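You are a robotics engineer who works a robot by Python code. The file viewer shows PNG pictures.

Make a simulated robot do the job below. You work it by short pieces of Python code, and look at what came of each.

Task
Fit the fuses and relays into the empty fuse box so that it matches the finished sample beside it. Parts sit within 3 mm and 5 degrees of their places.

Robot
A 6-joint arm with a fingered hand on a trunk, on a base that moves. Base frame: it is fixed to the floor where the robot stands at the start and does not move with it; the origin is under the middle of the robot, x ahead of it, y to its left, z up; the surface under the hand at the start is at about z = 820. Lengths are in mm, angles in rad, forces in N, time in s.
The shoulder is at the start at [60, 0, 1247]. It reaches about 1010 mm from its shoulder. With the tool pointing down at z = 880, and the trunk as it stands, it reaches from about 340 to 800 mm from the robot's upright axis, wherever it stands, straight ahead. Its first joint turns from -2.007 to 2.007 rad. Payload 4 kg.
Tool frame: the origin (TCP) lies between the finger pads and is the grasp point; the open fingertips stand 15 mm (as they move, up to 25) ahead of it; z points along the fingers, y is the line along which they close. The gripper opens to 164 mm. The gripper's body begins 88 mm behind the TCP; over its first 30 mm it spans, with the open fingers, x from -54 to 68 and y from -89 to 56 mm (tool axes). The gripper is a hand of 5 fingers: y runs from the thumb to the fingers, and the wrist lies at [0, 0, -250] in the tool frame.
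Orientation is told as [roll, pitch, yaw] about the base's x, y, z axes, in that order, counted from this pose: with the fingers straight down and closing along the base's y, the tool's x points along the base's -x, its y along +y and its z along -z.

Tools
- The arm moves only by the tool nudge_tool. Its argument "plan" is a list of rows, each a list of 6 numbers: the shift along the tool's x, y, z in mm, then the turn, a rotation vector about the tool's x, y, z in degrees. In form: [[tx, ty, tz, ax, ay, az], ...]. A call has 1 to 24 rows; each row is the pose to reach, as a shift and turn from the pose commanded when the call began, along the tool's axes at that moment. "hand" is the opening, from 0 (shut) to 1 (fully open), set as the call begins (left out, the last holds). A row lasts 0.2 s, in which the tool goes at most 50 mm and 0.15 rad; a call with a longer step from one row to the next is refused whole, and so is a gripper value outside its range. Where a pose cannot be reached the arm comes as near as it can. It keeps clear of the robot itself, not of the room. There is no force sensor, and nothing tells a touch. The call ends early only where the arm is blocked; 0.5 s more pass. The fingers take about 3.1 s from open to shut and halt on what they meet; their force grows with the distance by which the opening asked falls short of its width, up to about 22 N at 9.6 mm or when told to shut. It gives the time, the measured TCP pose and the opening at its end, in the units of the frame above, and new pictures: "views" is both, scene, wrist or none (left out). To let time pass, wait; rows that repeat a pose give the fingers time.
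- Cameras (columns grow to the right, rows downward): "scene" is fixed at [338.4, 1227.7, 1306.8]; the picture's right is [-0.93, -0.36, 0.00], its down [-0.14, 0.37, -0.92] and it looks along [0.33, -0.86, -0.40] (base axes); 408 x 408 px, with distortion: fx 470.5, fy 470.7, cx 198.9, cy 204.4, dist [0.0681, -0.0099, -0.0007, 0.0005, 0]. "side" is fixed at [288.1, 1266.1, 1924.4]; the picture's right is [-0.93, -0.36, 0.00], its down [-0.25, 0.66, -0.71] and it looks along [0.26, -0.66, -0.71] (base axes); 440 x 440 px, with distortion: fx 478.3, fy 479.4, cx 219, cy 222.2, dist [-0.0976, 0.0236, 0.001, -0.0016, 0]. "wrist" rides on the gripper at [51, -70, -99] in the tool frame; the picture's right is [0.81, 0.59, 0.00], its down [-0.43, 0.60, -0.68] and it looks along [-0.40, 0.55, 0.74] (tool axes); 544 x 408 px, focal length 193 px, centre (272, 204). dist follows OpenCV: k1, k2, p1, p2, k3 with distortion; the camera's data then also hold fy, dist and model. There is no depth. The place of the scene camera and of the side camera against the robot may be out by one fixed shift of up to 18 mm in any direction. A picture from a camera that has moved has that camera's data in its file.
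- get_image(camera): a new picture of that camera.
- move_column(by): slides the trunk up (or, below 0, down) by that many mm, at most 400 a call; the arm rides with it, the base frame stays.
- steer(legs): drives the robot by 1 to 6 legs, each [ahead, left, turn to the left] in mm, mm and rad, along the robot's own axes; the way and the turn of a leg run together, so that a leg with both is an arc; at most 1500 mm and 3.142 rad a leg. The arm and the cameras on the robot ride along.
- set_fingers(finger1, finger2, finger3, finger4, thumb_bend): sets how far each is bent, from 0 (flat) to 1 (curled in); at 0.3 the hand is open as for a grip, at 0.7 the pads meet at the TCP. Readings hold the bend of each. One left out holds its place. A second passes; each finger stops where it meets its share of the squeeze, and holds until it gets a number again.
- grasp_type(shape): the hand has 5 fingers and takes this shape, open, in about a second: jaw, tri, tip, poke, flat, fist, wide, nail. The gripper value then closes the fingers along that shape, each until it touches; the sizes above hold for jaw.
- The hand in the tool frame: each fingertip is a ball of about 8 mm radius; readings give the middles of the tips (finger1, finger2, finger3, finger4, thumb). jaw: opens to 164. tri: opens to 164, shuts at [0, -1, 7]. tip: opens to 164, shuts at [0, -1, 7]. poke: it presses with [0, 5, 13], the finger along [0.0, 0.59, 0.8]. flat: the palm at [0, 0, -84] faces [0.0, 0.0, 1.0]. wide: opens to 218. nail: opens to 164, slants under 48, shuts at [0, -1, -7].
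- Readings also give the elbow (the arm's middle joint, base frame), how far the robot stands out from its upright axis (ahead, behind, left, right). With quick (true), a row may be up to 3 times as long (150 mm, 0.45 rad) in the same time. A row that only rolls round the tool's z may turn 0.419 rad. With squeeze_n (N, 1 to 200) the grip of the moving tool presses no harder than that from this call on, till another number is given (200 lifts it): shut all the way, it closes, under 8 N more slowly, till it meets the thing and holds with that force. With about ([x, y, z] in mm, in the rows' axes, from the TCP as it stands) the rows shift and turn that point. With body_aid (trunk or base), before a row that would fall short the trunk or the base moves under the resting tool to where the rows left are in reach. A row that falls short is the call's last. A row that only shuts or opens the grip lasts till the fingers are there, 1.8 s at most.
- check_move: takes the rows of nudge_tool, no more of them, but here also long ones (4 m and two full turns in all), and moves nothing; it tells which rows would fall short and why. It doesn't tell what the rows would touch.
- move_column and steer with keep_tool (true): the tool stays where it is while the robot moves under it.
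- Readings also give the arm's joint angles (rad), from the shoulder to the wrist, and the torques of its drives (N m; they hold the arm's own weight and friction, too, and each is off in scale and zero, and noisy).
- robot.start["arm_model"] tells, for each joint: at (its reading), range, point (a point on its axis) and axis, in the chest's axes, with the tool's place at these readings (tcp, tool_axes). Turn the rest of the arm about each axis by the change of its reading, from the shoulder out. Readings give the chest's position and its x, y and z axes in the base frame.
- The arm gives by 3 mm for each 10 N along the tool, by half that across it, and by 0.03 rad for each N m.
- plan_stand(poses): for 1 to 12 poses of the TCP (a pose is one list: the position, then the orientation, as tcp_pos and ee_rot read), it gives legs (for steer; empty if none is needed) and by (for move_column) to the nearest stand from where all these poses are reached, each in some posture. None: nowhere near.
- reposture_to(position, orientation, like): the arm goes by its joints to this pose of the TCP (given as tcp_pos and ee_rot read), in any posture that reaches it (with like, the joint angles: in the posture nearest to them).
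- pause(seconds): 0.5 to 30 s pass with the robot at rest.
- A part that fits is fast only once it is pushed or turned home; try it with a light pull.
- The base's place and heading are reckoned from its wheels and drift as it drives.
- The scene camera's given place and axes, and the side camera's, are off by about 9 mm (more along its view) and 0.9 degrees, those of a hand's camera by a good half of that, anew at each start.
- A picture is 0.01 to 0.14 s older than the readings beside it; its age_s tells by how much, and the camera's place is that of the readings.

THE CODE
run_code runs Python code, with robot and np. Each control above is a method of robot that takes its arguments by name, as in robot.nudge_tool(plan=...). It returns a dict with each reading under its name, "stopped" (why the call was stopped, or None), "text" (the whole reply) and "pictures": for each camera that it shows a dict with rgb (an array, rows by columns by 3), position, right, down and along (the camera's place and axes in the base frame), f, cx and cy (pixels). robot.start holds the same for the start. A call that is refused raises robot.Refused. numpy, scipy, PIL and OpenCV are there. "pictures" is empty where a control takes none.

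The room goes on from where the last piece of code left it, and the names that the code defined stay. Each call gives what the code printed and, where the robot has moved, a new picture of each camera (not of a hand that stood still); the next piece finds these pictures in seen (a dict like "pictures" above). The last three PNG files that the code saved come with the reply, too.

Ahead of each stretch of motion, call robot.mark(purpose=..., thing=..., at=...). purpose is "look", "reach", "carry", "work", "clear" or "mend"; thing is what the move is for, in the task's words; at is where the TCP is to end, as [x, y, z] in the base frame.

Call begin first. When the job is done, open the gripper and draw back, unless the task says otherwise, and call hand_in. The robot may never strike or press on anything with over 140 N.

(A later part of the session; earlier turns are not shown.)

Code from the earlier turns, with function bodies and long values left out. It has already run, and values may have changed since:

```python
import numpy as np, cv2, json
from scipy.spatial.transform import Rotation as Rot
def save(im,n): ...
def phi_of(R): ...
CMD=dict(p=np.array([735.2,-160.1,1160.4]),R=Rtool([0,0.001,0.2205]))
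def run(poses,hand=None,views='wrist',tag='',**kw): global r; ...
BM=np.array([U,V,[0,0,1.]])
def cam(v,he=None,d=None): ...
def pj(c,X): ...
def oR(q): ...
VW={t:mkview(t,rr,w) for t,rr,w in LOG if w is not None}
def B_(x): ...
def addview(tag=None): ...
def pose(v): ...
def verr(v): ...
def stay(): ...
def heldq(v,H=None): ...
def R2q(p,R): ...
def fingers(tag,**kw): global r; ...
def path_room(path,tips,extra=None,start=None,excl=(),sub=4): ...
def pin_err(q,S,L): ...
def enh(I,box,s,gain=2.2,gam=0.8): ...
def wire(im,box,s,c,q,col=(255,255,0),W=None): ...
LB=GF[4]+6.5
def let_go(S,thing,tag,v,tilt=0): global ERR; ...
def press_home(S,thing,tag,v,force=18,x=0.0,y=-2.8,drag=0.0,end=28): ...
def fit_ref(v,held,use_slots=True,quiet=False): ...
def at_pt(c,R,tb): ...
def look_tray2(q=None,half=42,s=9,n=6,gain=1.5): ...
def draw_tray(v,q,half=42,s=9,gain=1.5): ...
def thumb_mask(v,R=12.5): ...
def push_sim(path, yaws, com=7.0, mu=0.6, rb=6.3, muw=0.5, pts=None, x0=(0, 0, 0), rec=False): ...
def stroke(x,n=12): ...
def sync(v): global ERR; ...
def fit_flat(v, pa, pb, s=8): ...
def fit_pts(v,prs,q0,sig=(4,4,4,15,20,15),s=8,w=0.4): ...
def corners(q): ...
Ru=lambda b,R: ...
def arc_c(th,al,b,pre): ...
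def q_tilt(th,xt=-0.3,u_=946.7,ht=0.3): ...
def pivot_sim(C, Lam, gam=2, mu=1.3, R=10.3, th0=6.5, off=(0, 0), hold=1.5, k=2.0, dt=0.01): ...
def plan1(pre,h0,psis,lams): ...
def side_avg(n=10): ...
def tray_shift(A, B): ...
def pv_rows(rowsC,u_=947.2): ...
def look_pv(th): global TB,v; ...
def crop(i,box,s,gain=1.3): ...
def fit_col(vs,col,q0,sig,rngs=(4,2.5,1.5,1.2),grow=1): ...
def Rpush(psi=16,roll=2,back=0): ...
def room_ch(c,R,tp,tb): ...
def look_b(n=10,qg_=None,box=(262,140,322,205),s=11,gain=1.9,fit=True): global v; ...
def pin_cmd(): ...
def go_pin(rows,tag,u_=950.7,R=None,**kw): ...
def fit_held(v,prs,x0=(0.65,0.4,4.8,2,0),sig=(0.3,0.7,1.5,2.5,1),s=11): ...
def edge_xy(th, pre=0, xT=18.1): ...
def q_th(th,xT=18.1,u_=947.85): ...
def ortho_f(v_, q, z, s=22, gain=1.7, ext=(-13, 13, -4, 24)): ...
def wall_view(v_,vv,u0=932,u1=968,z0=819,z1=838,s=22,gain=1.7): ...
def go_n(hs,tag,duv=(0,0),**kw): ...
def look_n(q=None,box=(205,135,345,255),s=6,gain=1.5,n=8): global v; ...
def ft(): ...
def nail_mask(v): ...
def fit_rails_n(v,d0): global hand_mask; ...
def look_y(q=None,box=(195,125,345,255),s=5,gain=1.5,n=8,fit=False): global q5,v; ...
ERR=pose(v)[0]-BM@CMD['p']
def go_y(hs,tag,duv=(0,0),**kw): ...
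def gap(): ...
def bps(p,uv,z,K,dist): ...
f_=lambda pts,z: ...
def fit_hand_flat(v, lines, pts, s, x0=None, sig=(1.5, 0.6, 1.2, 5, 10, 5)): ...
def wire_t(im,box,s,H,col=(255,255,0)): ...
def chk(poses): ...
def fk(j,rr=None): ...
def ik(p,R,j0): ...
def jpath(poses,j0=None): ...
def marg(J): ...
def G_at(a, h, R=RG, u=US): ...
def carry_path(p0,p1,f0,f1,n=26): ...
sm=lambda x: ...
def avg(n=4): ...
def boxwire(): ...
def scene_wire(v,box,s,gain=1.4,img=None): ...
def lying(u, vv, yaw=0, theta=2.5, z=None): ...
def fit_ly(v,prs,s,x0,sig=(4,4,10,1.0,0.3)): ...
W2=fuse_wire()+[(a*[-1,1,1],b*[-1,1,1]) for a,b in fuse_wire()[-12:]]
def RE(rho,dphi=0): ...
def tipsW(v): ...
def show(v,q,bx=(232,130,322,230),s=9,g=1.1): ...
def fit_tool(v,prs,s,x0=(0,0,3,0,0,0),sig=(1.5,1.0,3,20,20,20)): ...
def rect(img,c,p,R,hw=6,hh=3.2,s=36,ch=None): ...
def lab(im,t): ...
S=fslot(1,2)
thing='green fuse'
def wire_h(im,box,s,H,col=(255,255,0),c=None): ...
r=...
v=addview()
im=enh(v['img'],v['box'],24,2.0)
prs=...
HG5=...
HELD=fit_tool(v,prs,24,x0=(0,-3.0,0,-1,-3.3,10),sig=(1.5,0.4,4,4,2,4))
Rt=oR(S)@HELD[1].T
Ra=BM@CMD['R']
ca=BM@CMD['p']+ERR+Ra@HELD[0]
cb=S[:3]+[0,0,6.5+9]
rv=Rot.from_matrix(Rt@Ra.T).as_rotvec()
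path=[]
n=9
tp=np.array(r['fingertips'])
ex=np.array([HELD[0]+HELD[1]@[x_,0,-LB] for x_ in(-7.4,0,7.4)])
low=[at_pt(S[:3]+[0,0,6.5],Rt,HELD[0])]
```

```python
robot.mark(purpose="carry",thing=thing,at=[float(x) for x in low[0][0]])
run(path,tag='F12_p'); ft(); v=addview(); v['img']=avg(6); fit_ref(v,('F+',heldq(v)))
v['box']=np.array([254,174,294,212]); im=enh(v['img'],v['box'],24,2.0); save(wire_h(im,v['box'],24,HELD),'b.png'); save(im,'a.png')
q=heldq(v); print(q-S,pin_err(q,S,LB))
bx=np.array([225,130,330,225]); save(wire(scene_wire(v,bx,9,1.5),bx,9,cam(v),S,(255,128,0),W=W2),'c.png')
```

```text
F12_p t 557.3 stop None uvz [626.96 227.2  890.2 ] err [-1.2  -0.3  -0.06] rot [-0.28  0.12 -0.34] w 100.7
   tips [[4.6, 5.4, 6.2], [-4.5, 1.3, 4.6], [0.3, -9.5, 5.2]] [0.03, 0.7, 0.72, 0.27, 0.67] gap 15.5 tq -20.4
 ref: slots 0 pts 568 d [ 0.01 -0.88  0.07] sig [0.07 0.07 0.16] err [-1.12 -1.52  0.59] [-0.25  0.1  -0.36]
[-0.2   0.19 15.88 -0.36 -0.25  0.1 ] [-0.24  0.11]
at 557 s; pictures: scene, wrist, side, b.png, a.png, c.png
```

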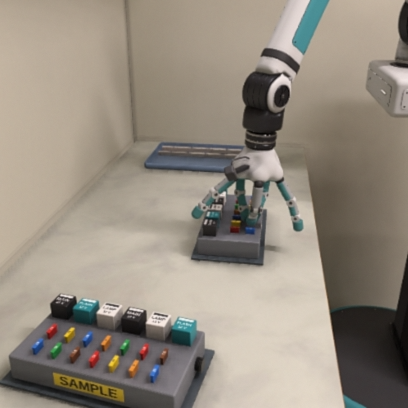

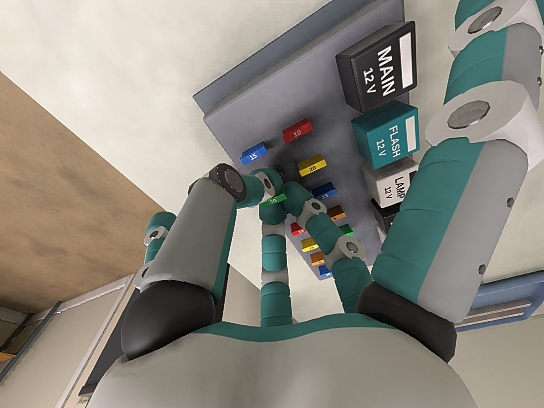

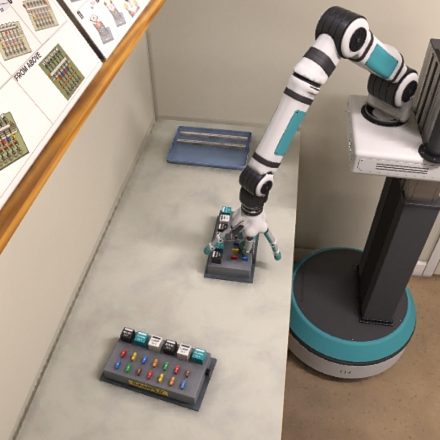

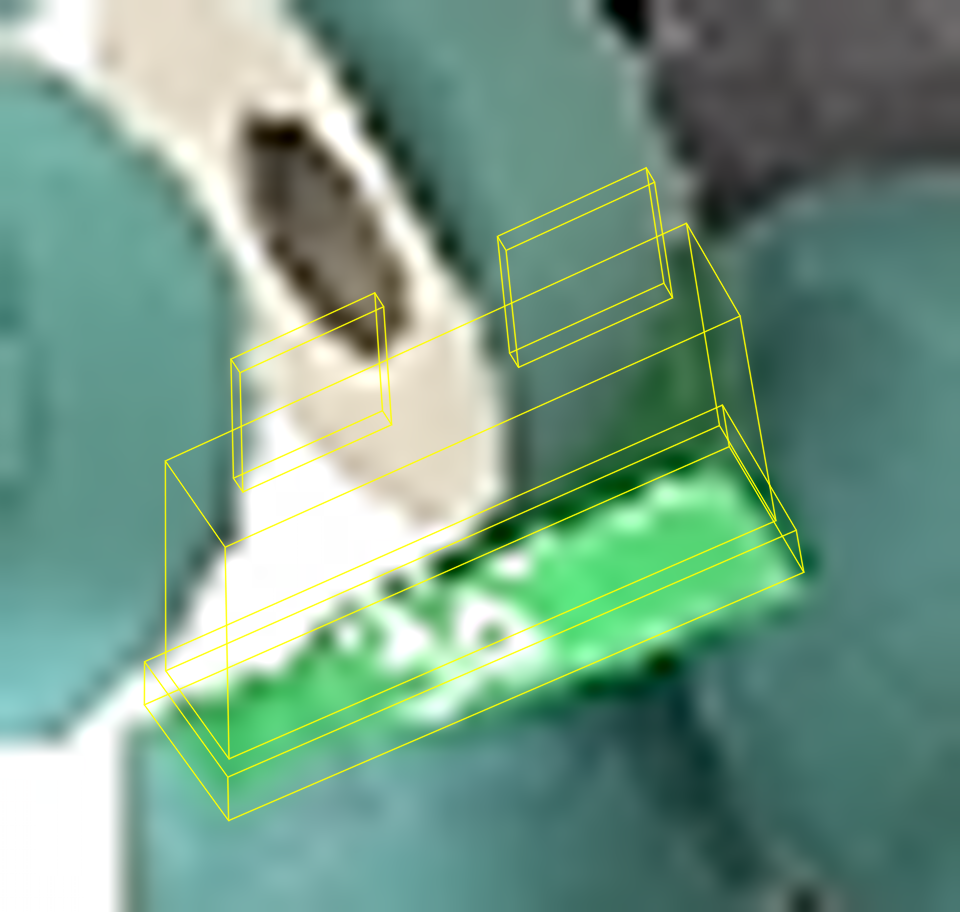

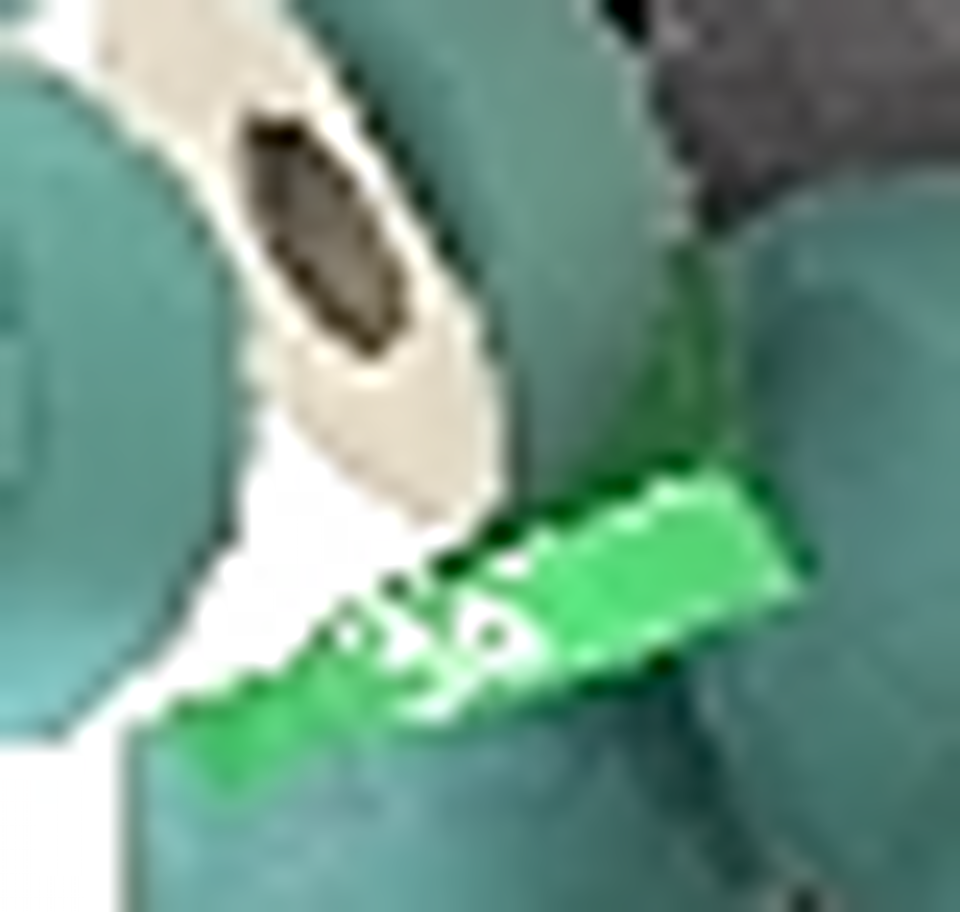

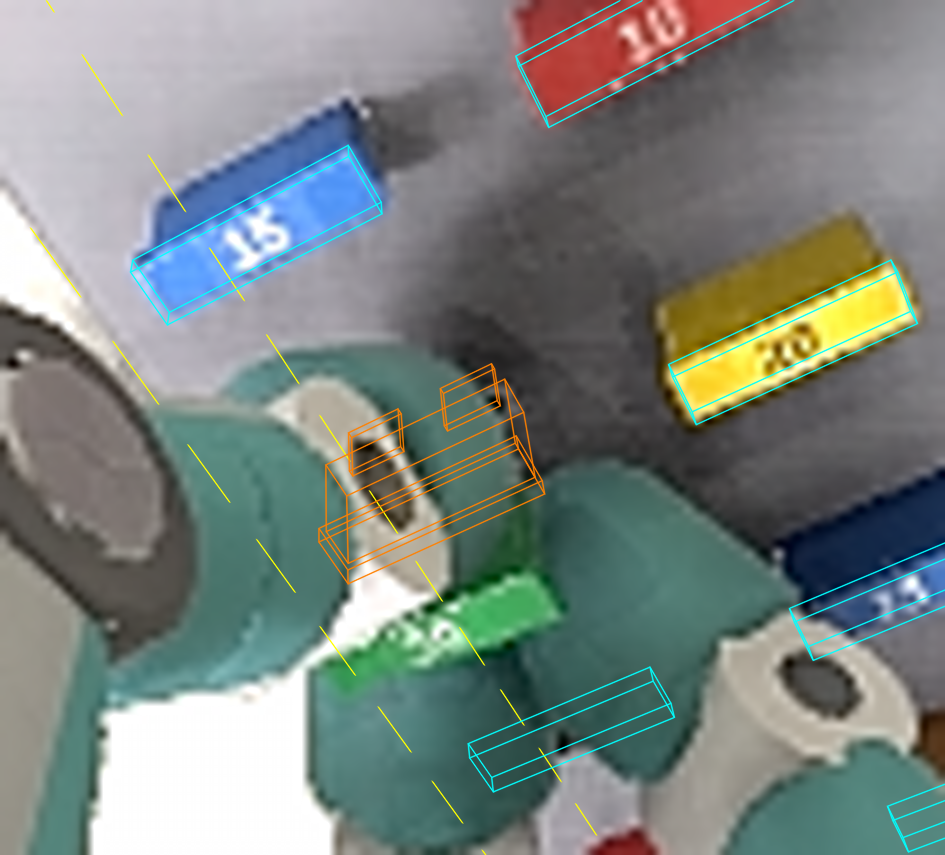

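```python
e=pin_err(q,S,LB)
robot.mark(purpose="work",thing=thing,at=[float(x) for x in CMD['p']+[0,0,-10.4]])
run([(CMD['p']+B_([-e[0],-e[1],-d]),CMD['R']) for d in(3.5,6.5,8.3,9.5,10.4)],tag='F12_i'); ft(); v=addview(); v['img']=avg(4); fit_ref(v,('F+',heldq(v)))
v['box']=np.array([254,174,294,212]); im=enh(v['img'],v['box'],24,1.6); save(wire_h(im,v['box'],24,HELD),'b.png')
q=heldq(v); print(q-S,pin_err(q,S,LB),pose(v)[0])
save(wire(scene_wire(v,bx,9,1.5),bx,9,cam(v),S,(255,128,0),W=W2),'c.png')
```

```text
F12_i t 558.6 stop None uvz [627.52 226.05 881.1 ] err [-0.87 -1.34  1.24] rot [-0.28  0.12 -0.46] w 100.7
   tips [[4.6, 5.4, 6.2], [-5.4, 2.3, 4.4], [0.3, -9.5, 5.2]] [0.03, 0.7, 0.72, 0.27, 0.67] gap 15.5 tq -20.26
 ref: slots 0 pts 549 d [-0.57 -0.6  -0.53] sig [0.08 0.06 0.16] err [-1.01 -1.78  1.38] [-0.27  0.11 -0.38]
[ 0.15 -0.17  6.27 -0.38 -0.27  0.11] [ 0.11 -0.26] [627.39 225.62 881.24]
at 559 s; pictures: scene, wrist, side, b.png, c.png
```

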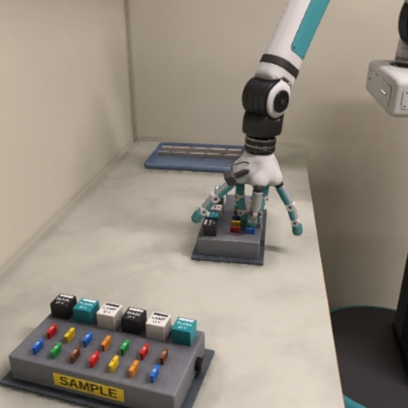

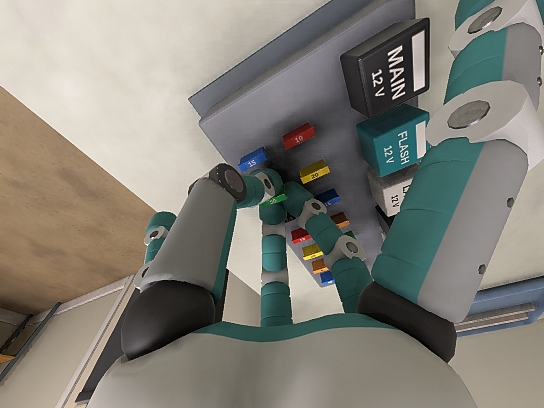

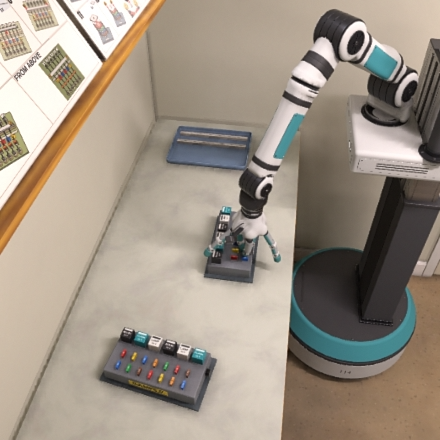

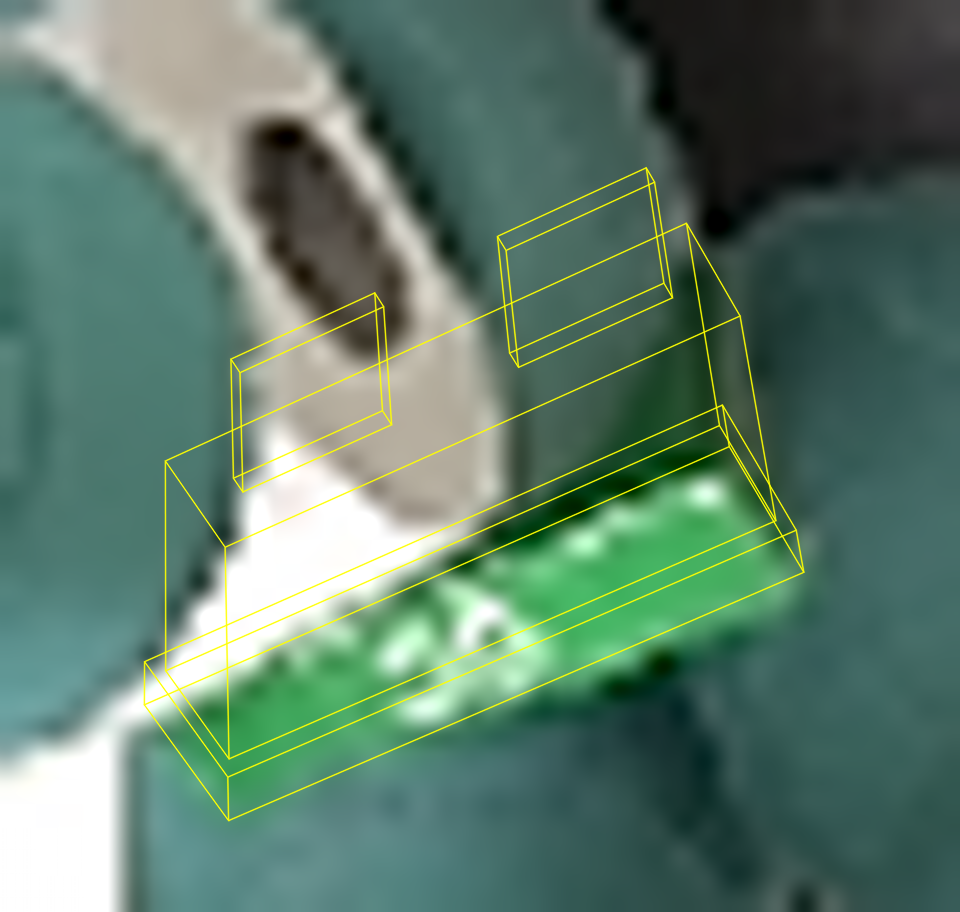

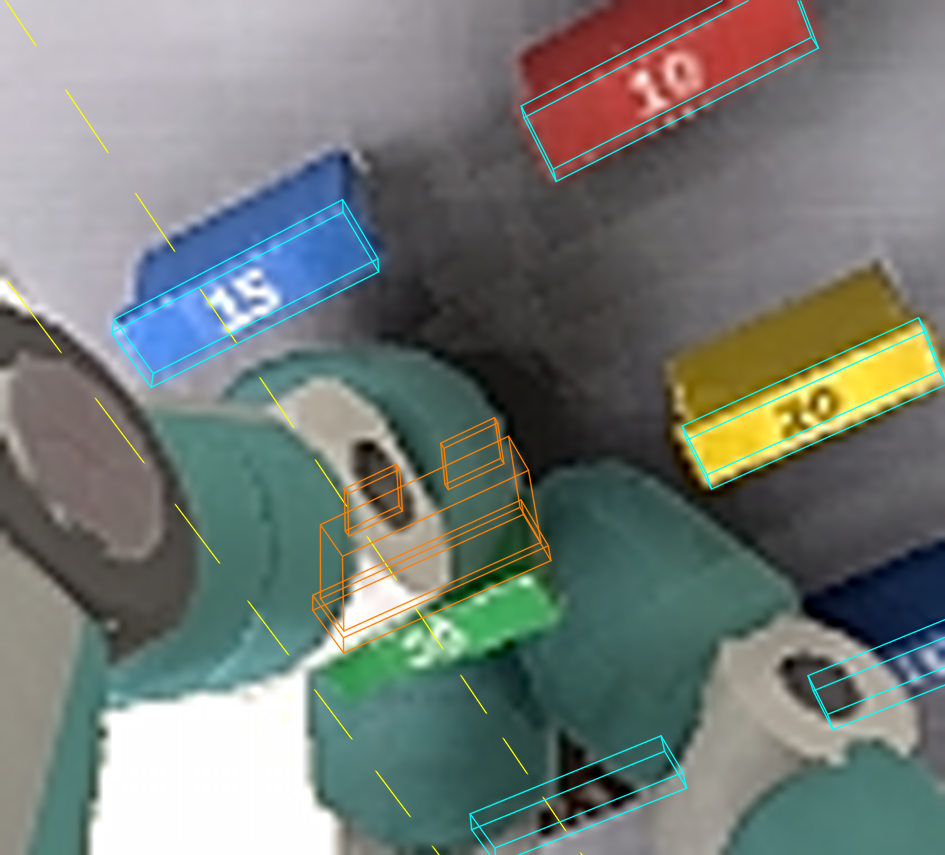

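```python
run([(CMD['p']+B_([0,dv,dz]),CMD['R']) for dv,dz in((0.2,1.0),(0.9,2.6),(1.2,3.4))],hand=0.058,tag='F12_r'); ft(); v=addview(); v['img']=avg(4); fit_ref(v,('F+',S+[0,0,4,0,0,0]))
v['box']=np.array([250,166,298,212]); im=enh(v['img'],v['box'],20,1.6); save(im,'a.png')
save(wire(wire(im,v['box'],20,cam(v),S,(255,128,0),W=W2[:12]),v['box'],20,cam(v),S+[0,0,6.5,0,0,0],(255,255,0),W=W2[:12]),'b.png')
print(pose(v)[0],tipsW(v)[[1,2,4]].round(1))
save(scene_wire(v,bx,9,1.5),'c.png')
```

```text
F12_r t 559.7 stop None uvz [628.33 227.82 885.2 ] err [-0.07 -0.77  1.94] rot [-0.21  0.02 -0.34] w 9.0
   tips [[7.1, 8.2, 6.2], [-5.6, 3.0, 3.9], [0.3, -10.9, 5.0]] [0.1, 0.69, 0.71, 0.27, 0.67] gap 20.3 tq -20.69
 ref: slots 0 pts 533 d [-0.39 -0.12 -0.64] sig [0.08 0.06 0.16] err [-0.99 -1.64  1.06] [-0.2   0.08 -0.31]
[627.41 226.96 884.32] [[636.  220.  878.5]
 [622.6 223.3 880. ]
 [626.5 237.9 879.5]]
at 560 s; pictures: scene, wrist, side, a.png, b.png, c.png
```

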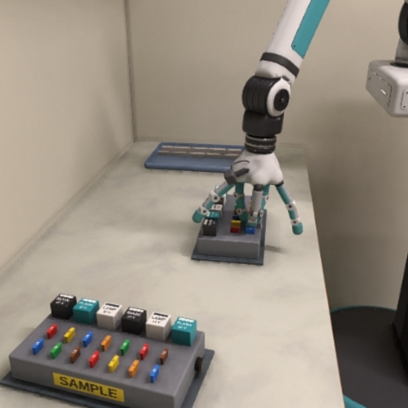

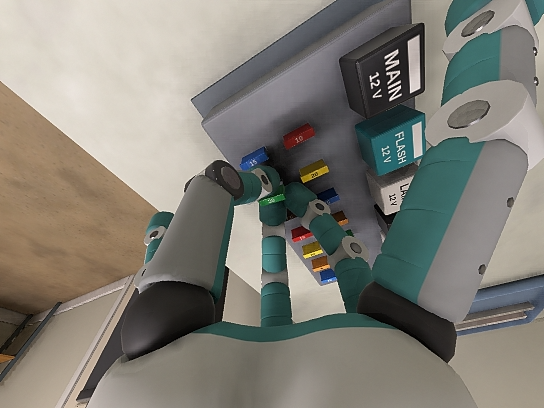

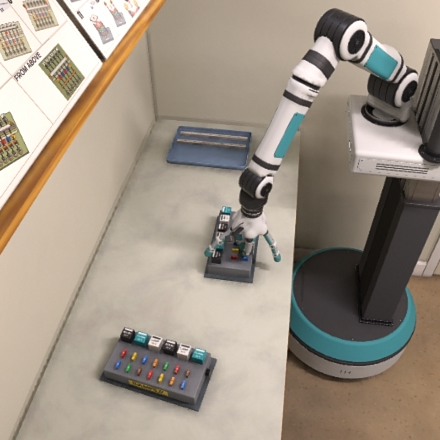

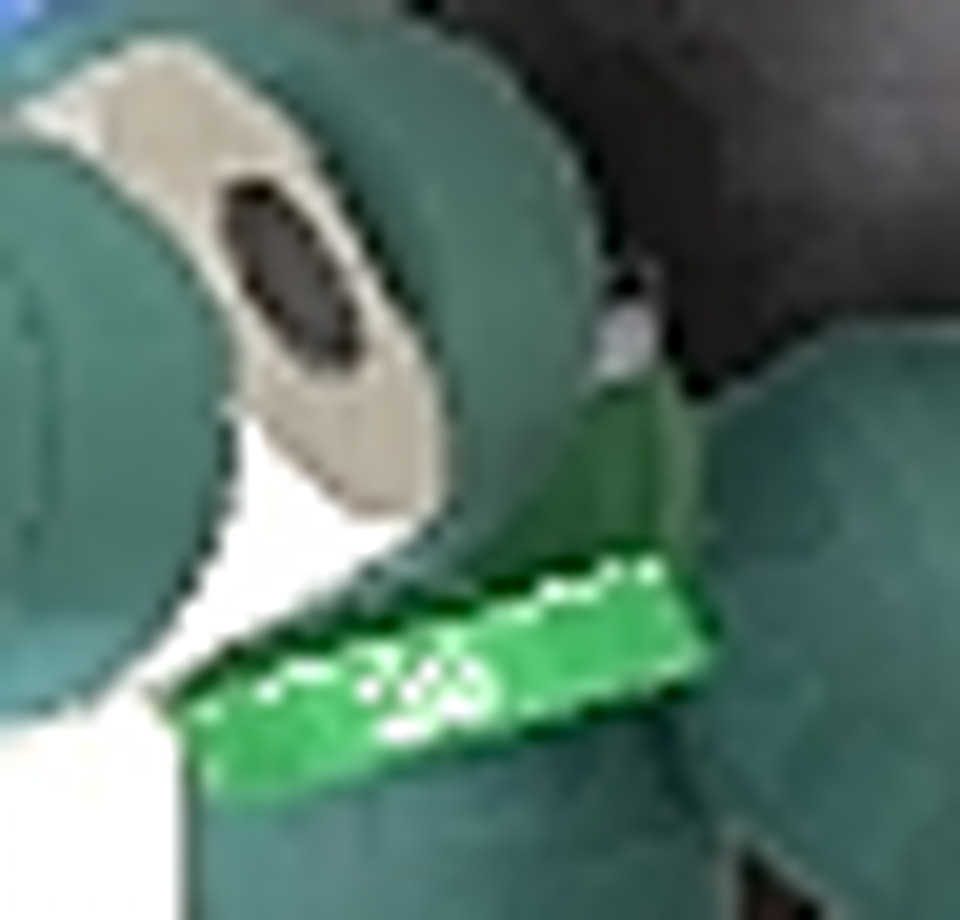

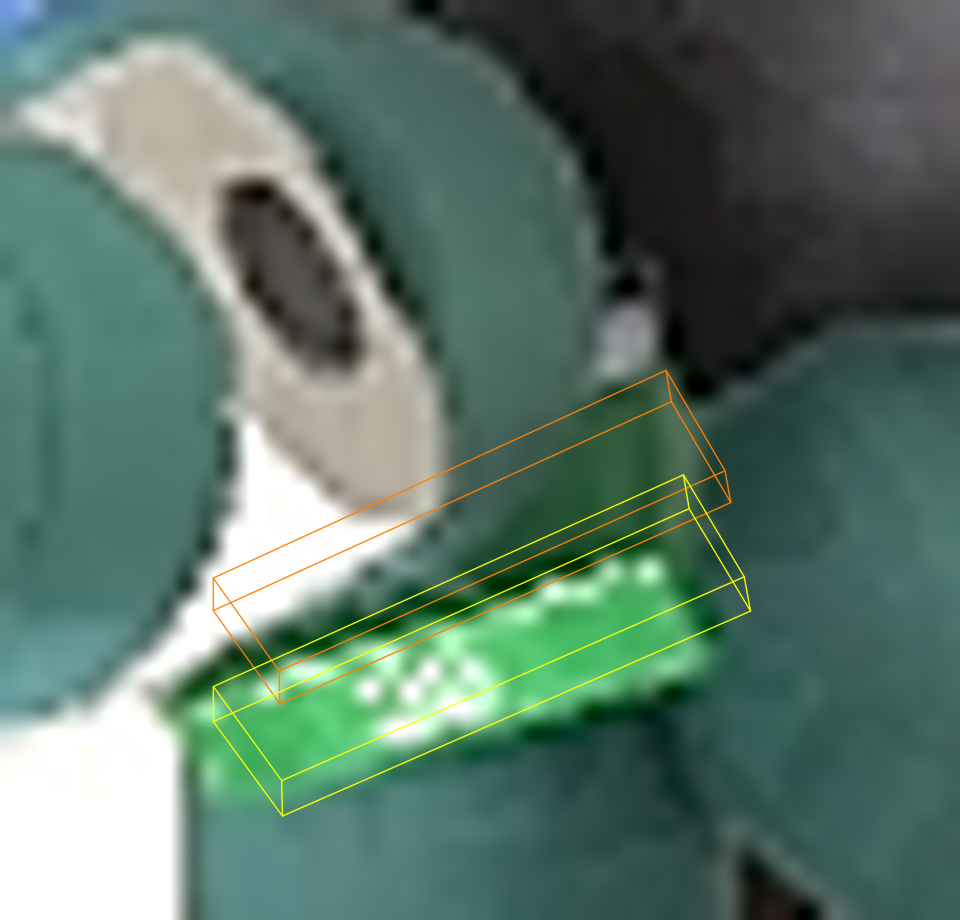

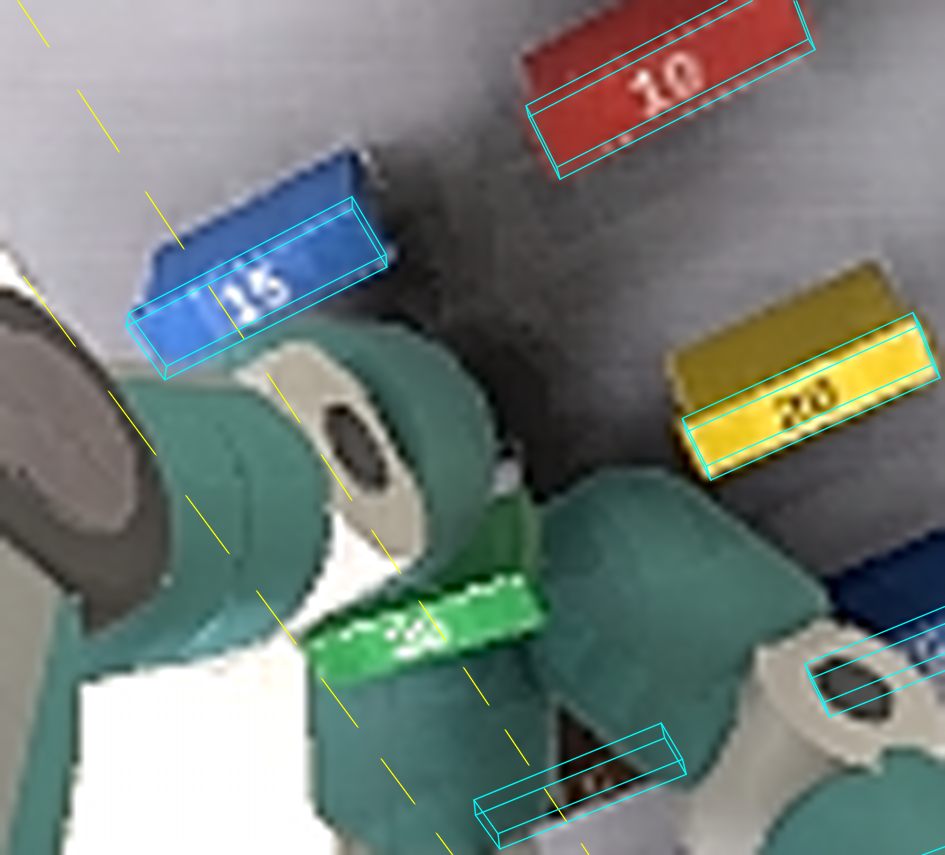

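```python
v['img']=avg(8); im=enh(v['img'],v['box'],20,2.2); save(im,'a.png')
prs=[([9.3,2.45,0],(664,548)),([9.3,-2.45,0],(722,660)),([-9.3,-2.45,0],(218,812)),([-9.3,2.45,0],(170,706)),([8.9,1.85,-12.44],(660,368)),([7.38,0.3,-18.94],(648,298))]
for x0,sg in(((0,-3,0,0,0,15),(4,4,6,30,30,30)),((0,-3,0,0,0,15),(2,0.5,6,30,30,30))):
    H6=fit_tool(v,prs,20,x0=x0,sig=sg); q=heldq(v,H6)
    print('tips in fuse frame',((v['tips'][[1,2,4]]-H6[0])@H6[1]).round(1).tolist(),'fuse-S',(q-S).round(1),'blades',[(q[:3]+oR(q)@[x_,0,-LB]-S[:3]+[-x_,0,12.44]).round(1) for x_ in(-4.78,4.78)])
im=wire_h(im,v['box'],20,H6)
for x_ in(-4.78,4.78):
    P=np.array([[x_+a,b,0] for a,b in((-2.9,-0.6),(2.9,-0.6),(2.9,0.6),(-2.9,0.6))])@oR(S).T+S[:3]-[0,0,12.44]
    cv2.polylines(im,[((pj(cam(v),P)-v['box'][:2]+.5)*20).round().astype(np.int32)],True,(255,0,0),1,cv2.LINE_AA)
save(im,'b.png')
```

```text
pos,rx,ry,rz [-1.4 -3.4 -1.9 -3.2  2.  12.3] [ 0.1  0.2 -0.2 -0.   0.3 -0.2 -0.3  0.1  0.3 -0.5 -0.2  0.4] [0.6 0.9 1.3 1.4 1.1 1.3]
tips in fuse frame [[10.5, -9.0, -9.0], [-2.9, -6.8, -6.1], [-0.2, 8.1, -6.5]] fuse-S [-0.9  1.7  8.8 -4.1 -1.5 -5.7] blades [array([1. , 1.4, 1.9]), array([0.9, 0.7, 2.9])]
pos,rx,ry,rz [-1.6 -3.1 -1.5 -3.1  2.  12.4] [ 0.1  0.2 -0.2 -0.   0.4 -0.2 -0.2  0.1  0.2 -0.5 -0.2  0.4] [0.3 0.4 0.7 1.3 1.1 1.3]
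tips in fuse frame [[10.7, -8.8, -8.6], [-2.8, -6.6, -5.7], [-0.0, 8.3, -6.1]] fuse-S [-1.   1.4  8.4 -4.1 -1.3 -5.7] blades [array([0.9, 1.2, 1.5]), array([0.8, 0.4, 2.4])]
at 560 s; pictures: a.png, b.png
```

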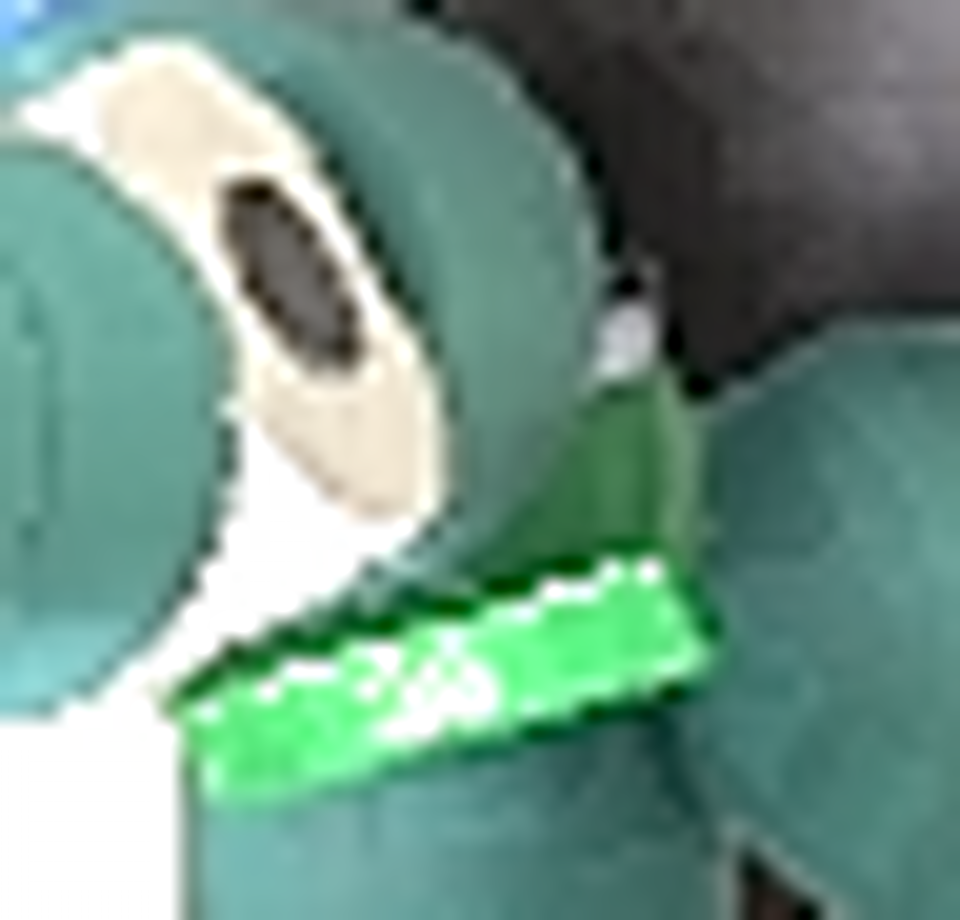

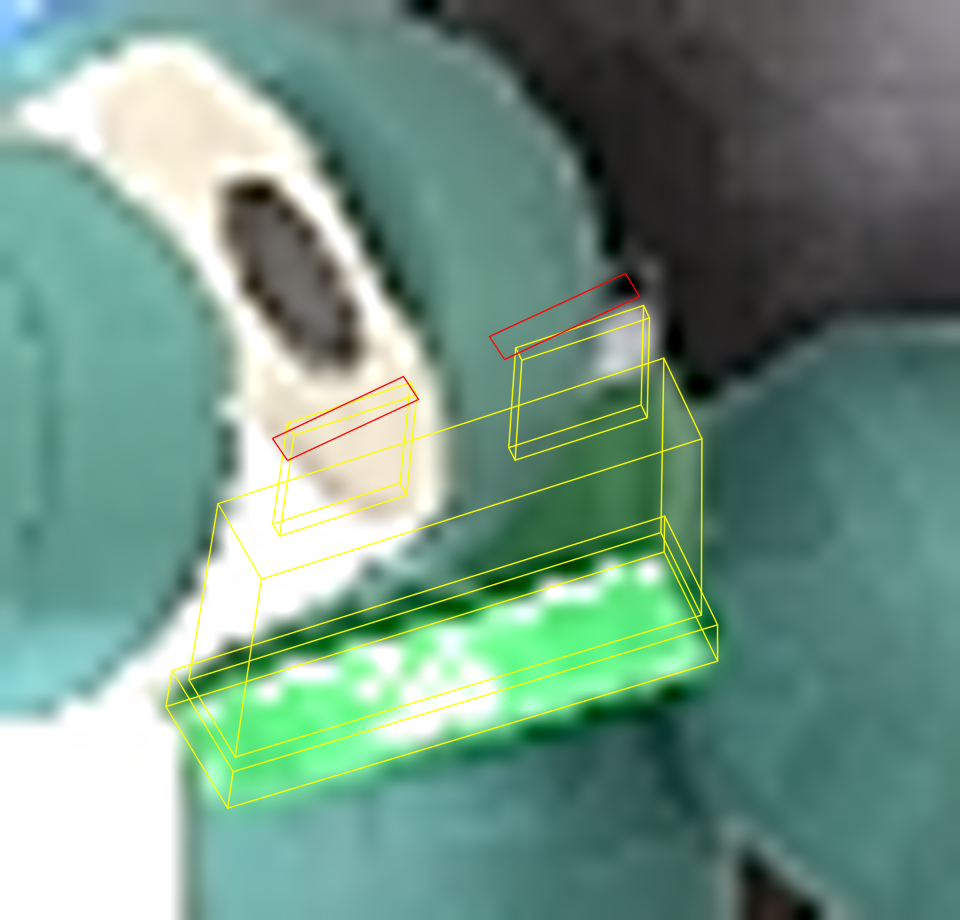

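```python
H6=fit_tool(v,prs,20,x0=(0,-3.7,0,0,0,15),sig=(2,0.4,6,30,30,30)); HELD=H6; q=heldq(v,H6)
tb=H6[0]+H6[1]@[0,0,-LB]; p_,R_=pose(v); e3=p_+R_@tb-(S[:3]-[0,0,12.44]); print('tips err',e3,'yaw',q[3]-S[3])
Rc=BM@CMD['R']; c0=BM@CMD['p']+ERR+Rc@tb
Rn=Rot.from_euler('z',S[3]-q[3],degrees=True).as_matrix()@Rot.from_euler('y',1.5,degrees=True).as_matrix()@Rc
qn=R2q(np.zeros(3),Rn@Rc.T@oR(q)); print('new attitude',qn[3:])
ray=(p_+R_@tb-cam(v)[0]); ray/=-ray[2]; print('ray',ray)
path=[at_pt(c0-e3+d,Rn,tb) for d in(-ray*1.8,-ray*0.8,ray*0.15,ray*0.15+[0,0,-0.8],ray*0.15+[0,0,-1.5])]
tp=np.array(r['fingertips']); print(path_room(path,tp),(BM@path[-1][0]+ERR+tp@Rn.T).round(1))
```

```text
pos,rx,ry,rz [-1.2 -3.7 -2.3 -3.4  1.9 12.3] [ 0.1  0.1 -0.1 -0.   0.3 -0.1 -0.4  0.1  0.3 -0.5 -0.2  0.4] [0.3 0.4 0.6 1.3 1.1 1.3]
tips err [1.05 1.27 2.77] yaw -4.098947597909881
new attitude [-0.24 -1.73 -4.13]
ray [-0.26 -0.61 -1.  ]
{'R1': (-1.9, 'row', 5.0, 'finger', 1), 'F03': (-1.1, 'row', 5.0, 'finger', 2), 'F02': (2.8, 'row', 1.0, 'finger', 2), 'F13': (-1.9, 'row', 5.0, 'finger', 3), 'F11': (-1.9, 'row', 5.0, 'finger', 5), 'box': (-1.6, 'row', 5.0, 'finger', 2)} [[725.6 283.3 893.4]
 [636.  219.3 873. ]
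 [622.4 221.6 874.8]
 [533.5 234.4 870.7]
 [625.2 236.4 874.3]]
at 560 s; pictures: none, as the robot has not moved
```

```python
fingers('F12_f',finger1=0); v2=addview(); v2['img']=avg(3); v2['box']=v['box']
a_=enh(v2['img'],v['box'],10,2.0); b_=enh(v['img'],v['box'],10,2.0); save(np.hstack([b_,a_]),'c.png')
d_=np.abs(v2['img'][190:208,256:288]-v['img'][190:208,256:288]).mean(); print('change',d_)
Rn=Rot.from_euler('z',S[3]-q[3],degrees=True).as_matrix()@Rot.from_euler('y',1.5,degrees=True).as_matrix()@Rc
path=[at_pt(c0-e3+d,Rn,tb) for d in(-ray*1.8,-ray*0.8,ray*0.15,ray*0.15+[0,0,-0.8],ray*0.15+[0,0,-1.5])]
tp=np.array(r['fingertips']); tp[0]=[112,-36,-10]; print(path_room(path,tp))
assert d_<6
run(path,tag='F12_j'); ft(); v=addview(); v['img']=avg(6); fit_ref(v,('F+',heldq(v)))
v['box']=np.array([250,166,298,212]); im=enh(v['img'],v['box'],20,2.2); save(im,'a.png'); im=wire_h(im,v['box'],20,HELD)
def slots_on(im,v,s):
    for x_ in(-4.78,4.78):
        P=np.array([[x_+a,b,0] for a,b in((-2.9,-0.6),(2.9,-0.6),(2.9,0.6),(-2.9,0.6))])@oR(S).T+S[:3]-[0,0,12.44]
        cv2.polylines(im,[((pj(cam(v),P)-v['box'][:2]+.5)*s).round().astype(np.int32)],True,(255,0,0),1,cv2.LINE_AA)
    return im
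save(slots_on(im,v,20),'b.png'); q=heldq(v); print(q-S,pin_err(q,S,LB),pose(v)[0])
```

```text
F12_f t 560.6 None bend [0.0, 0.69, 0.71, 0.27, 0.67] [[112.9, -36.8, -10.7], [7.1, 8.2, 6.2], [-5.6, 3.0, 3.9], [-89.7, -28.8, 4.9], [-0.1, -10.5, 4.2]] w 101.1
change 21.162544
{'R1': (0.9, 'row', 5.0, 'finger', 1), 'F03': (-1.1, 'row', 5.0, 'finger', 2), 'F02': (2.8, 'row', 1.0, 'finger', 2), 'F13': (-1.9, 'row', 5.0, 'finger', 3), 'F11': (-1.0, 'row', 5.0, 'finger', 5), 'box': (-1.6, 'row', 5.0, 'finger', 2)}
Traceback (most recent call last):
  File "code310", line 7, in <module>
    assert d_<6
           ^^^^
AssertionError
at 561 s; pictures: scene, wrist, side, c.png
```

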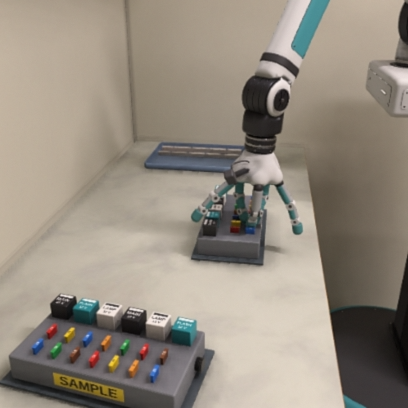

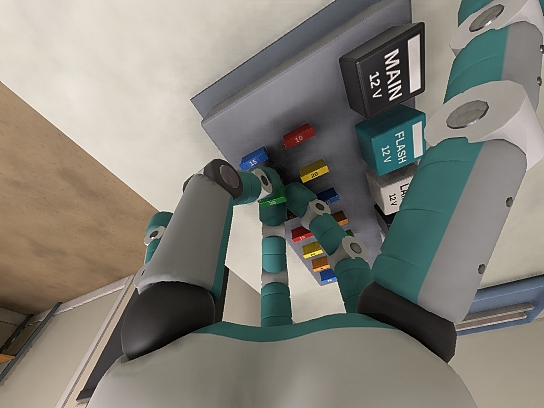

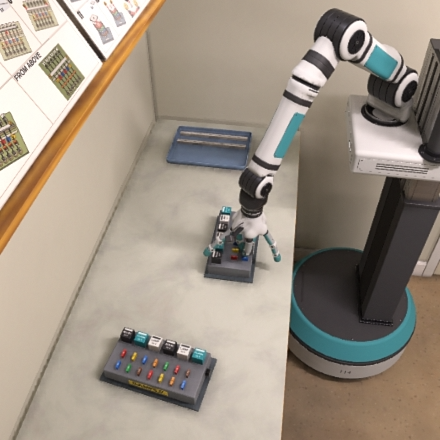

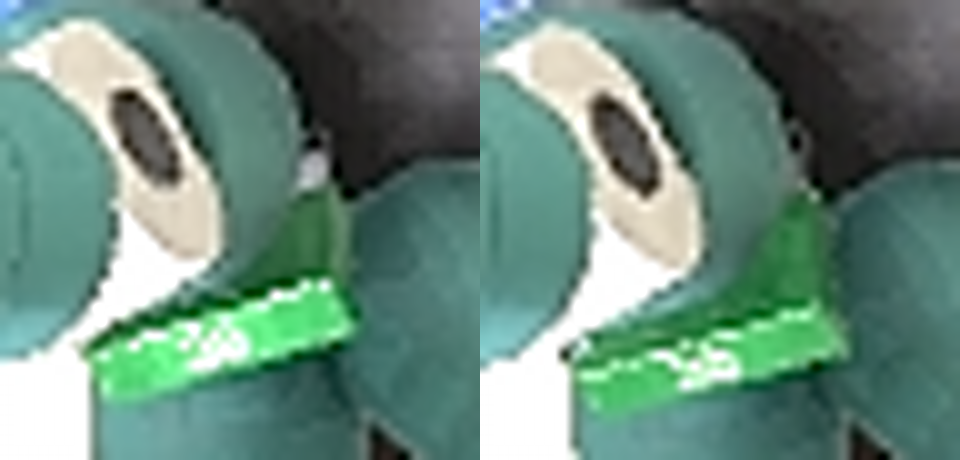

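```python
v=v2; v['img']=avg(10); fit_ref(v,('F+',heldq(v))); im=enh(v['img'],v['box'],20,2.4,0.7); save(im,'a.png')
```

```text
ref: slots 0 pts 572 d [-0.3  -0.09 -0.51] sig [0.08 0.06 0.16] err [-0.98 -1.82  1.05] [-0.25  0.13 -0.33]
at 561 s; pictures: a.png
```

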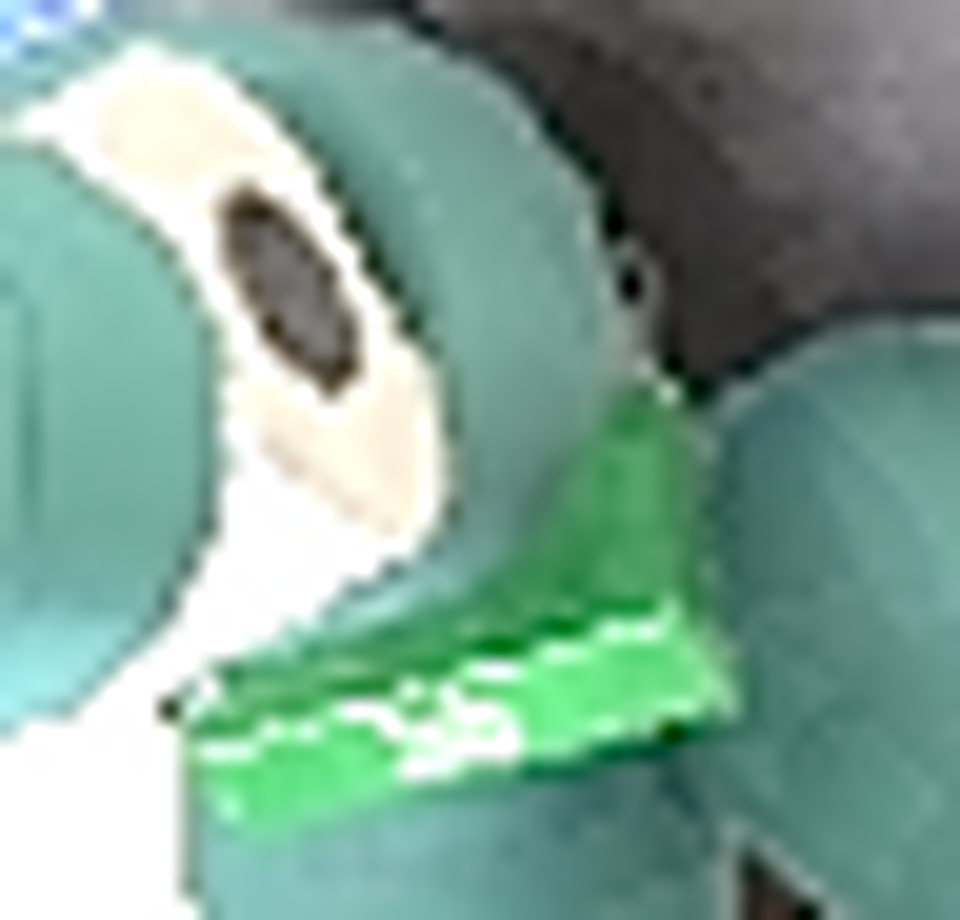

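```python
prs=[([9.3,2.45,0],(682,602)),([9.3,-2.45,0],(742,712)),([-9.3,-2.45,0],(240,846)),([-9.3,2.45,0],(188,748)),([8.9,1.85,-12.44],(662,378)),([7.38,0.3,-18.94],(640,300))]
for x0,sg in(((0,-3,0,0,0,15),(4,4,6,30,30,30)),((0,-1.5,0,0,0,15),(2,0.3,6,30,30,30)),((0,0,0,0,0,15),(2,0.3,6,30,30,30))):
    H7=fit_tool(v,prs[:5],20,x0=x0,sig=sg); q=heldq(v,H7)
    print('tips in fuse frame',((v['tips'][[1,2,4]]-H7[0])@H7[1]).round(1).tolist(),'fuse-S',(q-S).round(1),'blades',[(q[:3]+oR(q)@[x_,0,-LB]-S[:3]+[-x_,0,12.44]).round(1) for x_ in(-4.78,4.78)])
H7=fit_tool(v,prs[:5],20,x0=(0,-3,0,0,0,15),sig=(4,4,6,30,30,30))
def slots_on(im,v,s):
    for x_ in(-4.78,4.78):
        P=np.array([[x_+a,b,0] for a,b in((-2.9,-0.6),(2.9,-0.6),(2.9,0.6),(-2.9,0.6))])@oR(S).T+S[:3]-[0,0,12.44]
        cv2.polylines(im,[((pj(cam(v),P)-v['box'][:2]+.5)*s).round().astype(np.int32)],True,(255,0,0),1,cv2.LINE_AA)
    return im
save(slots_on(wire_h(im,v['box'],20,H7),v,20),'b.png')
```

```text
pos,rx,ry,rz [-2.  -1.5 -2.1  3.3  1.2 13.8] [ 0.3  0.2 -0.3 -0.5  0.  -0.1 -0.3  0.3  0.2  0.2] [0.7 1.  1.4 2.4 1.8 1.8]
tips in fuse frame [[11.0, -7.8, -8.1], [-2.6, -5.6, -5.7], [-0.5, 8.8, -6.8]] fuse-S [-1.2 -0.4  8.9 -5.2  5.1 -4.9] blades [array([0.6, 1.6, 2.1]), array([0.6, 0.6, 2.9])]
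pos,rx,ry,rz [-2.  -1.5 -2.1  3.4  1.2 13.8] [ 0.3  0.2 -0.3 -0.5  0.1 -0.1 -0.3  0.3  0.2  0.2] [0.3 0.3 0.5 2.3 1.8 1.8]
tips in fuse frame [[11.0, -7.7, -8.1], [-2.6, -5.6, -5.6], [-0.5, 8.8, -6.8]] fuse-S [-1.2 -0.5  8.9 -5.3  5.2 -4.8] blades [array([0.6, 1.5, 2.1]), array([0.5, 0.6, 2.9])]
pos,rx,ry,rz [-2.9 -0.1 -0.2  4.2  0.6 14.5] [ 0.3  0.3 -0.4 -0.5  0.3 -0.3  0.1  0.2  0.   0.4] [0.3 0.3 0.5 2.4 1.9 1.8]
tips in fuse frame [[11.7, -6.0, -6.1], [-1.9, -4.0, -3.8], [0.0, 10.4, -5.2]] fuse-S [-1.7 -1.9  6.9 -5.9  6.  -4.2] blades [array([-0.1,  0.4,  0.2]), array([-0.2, -0.6,  0.9])]
pos,rx,ry,rz [-2.  -1.5 -2.1  3.3  1.2 13.8] [ 0.3  0.2 -0.3 -0.5  0.  -0.1 -0.3  0.3  0.2  0.2] [0.7 1.  1.4 2.4 1.8 1.8]
at 561 s; pictures: b.png
```

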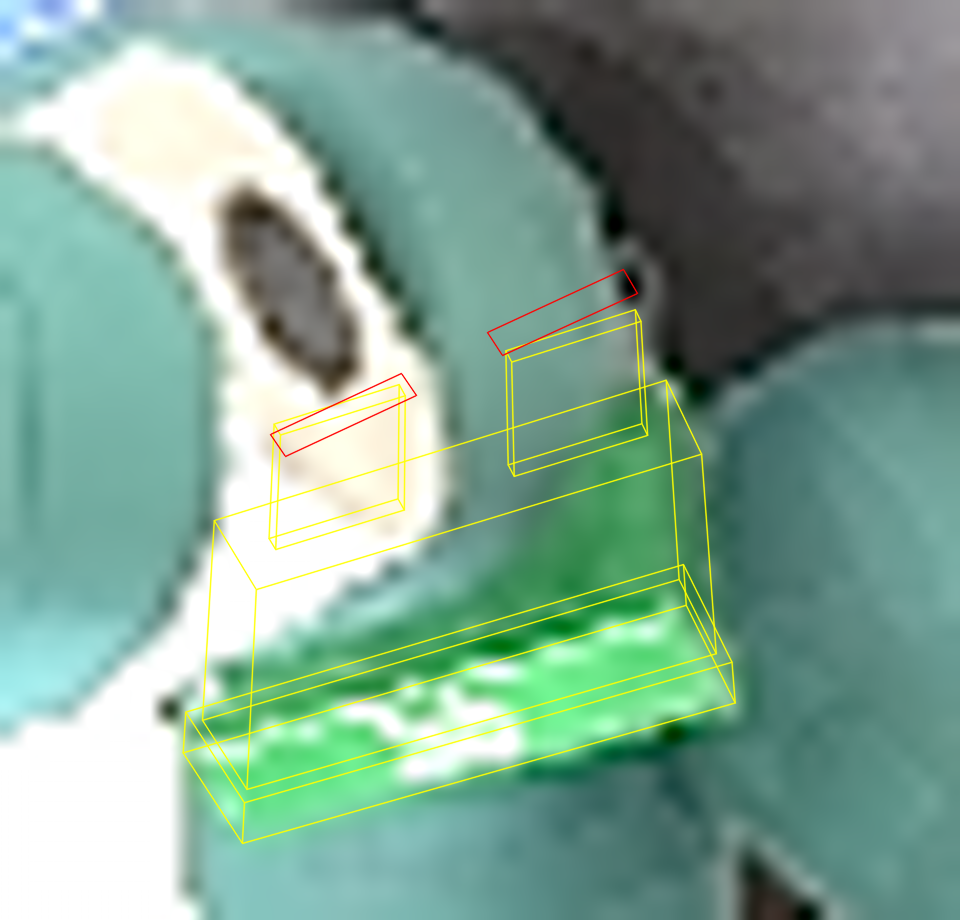

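```python
H7=fit_tool(v,prs[:5],20,x0=(0,-2.1,0,0,0,15),sig=(3,0.25,6,30,30,30)); HELD=H7; q=heldq(v,H7)
tb=H7[0]+H7[1]@[0,0,-LB]; p_,R_=pose(v); e3=p_+R_@tb-(S[:3]-[0,0,12.44]); print('tips err',e3,'yaw',q[3]-S[3])
Rc=BM@CMD['R']; c0=BM@CMD['p']+ERR+Rc@tb
Rn=Rot.from_euler('z',S[3]-q[3],degrees=True).as_matrix()@Rot.from_euler('xy',[-1.5,1.5],degrees=True).as_matrix()@Rc
print('new attitude',R2q(np.zeros(3),Rn@Rc.T@oR(q))[3:])
path=[at_pt(c0-e3+d,Rn,tb) for d in(-ray*2.2,-ray*1.0,ray*0.1,ray*0.1+[0,0,-0.9])]
tp=np.array(r['fingertips']); print(path_room(path,tp))
run(path,tag='F12_j'); ft(); v=addview(); v['img']=avg(6); fit_ref(v,('F+',heldq(v)))
v['box']=np.array([250,166,298,212]); im=enh(v['img'],v['box'],20,2.4,0.7); save(im,'a.png')
save(slots_on(wire_h(im,v['box'],20,HELD),v,20),'b.png'); q=heldq(v); print(q-S,pin_err(q,S,LB),pose(v)[0])
```

```text
pos,rx,ry,rz [-1.6 -2.1 -2.8  3.   1.5 13.5] [ 0.3  0.1 -0.2 -0.5 -0.  -0.1 -0.4  0.3  0.3  0.1] [0.2 0.2 0.4 2.3 1.8 1.7]
tips err [0.88 1.52 3.27] yaw -4.994051769373135
new attitude [-0.23  3.17 -3.75]
{'R1': (1.8, 'row', 4.0, 'finger', 1), 'F03': (-0.2, 'row', 4.0, 'finger', 2), 'F02': (2.1, 'row', 1.0, 'finger', 2), 'F13': (-1.3, 'row', 4.0, 'finger', 3), 'F11': (-1.5, 'row', 4.0, 'finger', 5), 'box': (-1.2, 'row', 4.0, 'finger', 2)}
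F12_j t 561.9 stop None uvz [627.96 226.16 880.2 ] err [-0.2  -1.34  1.15] rot [0.03 0.01 0.09] w 101.1
   tips [[7.1, 8.2, 6.2], [-5.6, 3.0, 3.9], [-0.1, -10.5, 4.2]] [0.0, 0.69, 0.72, 0.27, 0.67] gap 20.1 tq -19.35
 ref: slots 0 pts 471 d [-0.39  0.07  0.48] sig [0.08 0.06 0.17] err [-0.45 -1.3   1.83] [0.   0.01 0.1 ]
[-0.74 -0.61  6.22  0.46  3.44 -3.84] [0.52 0.53] [627.71 226.2  880.88]
at 562 s; pictures: scene, wrist, side, a.png, b.png
```

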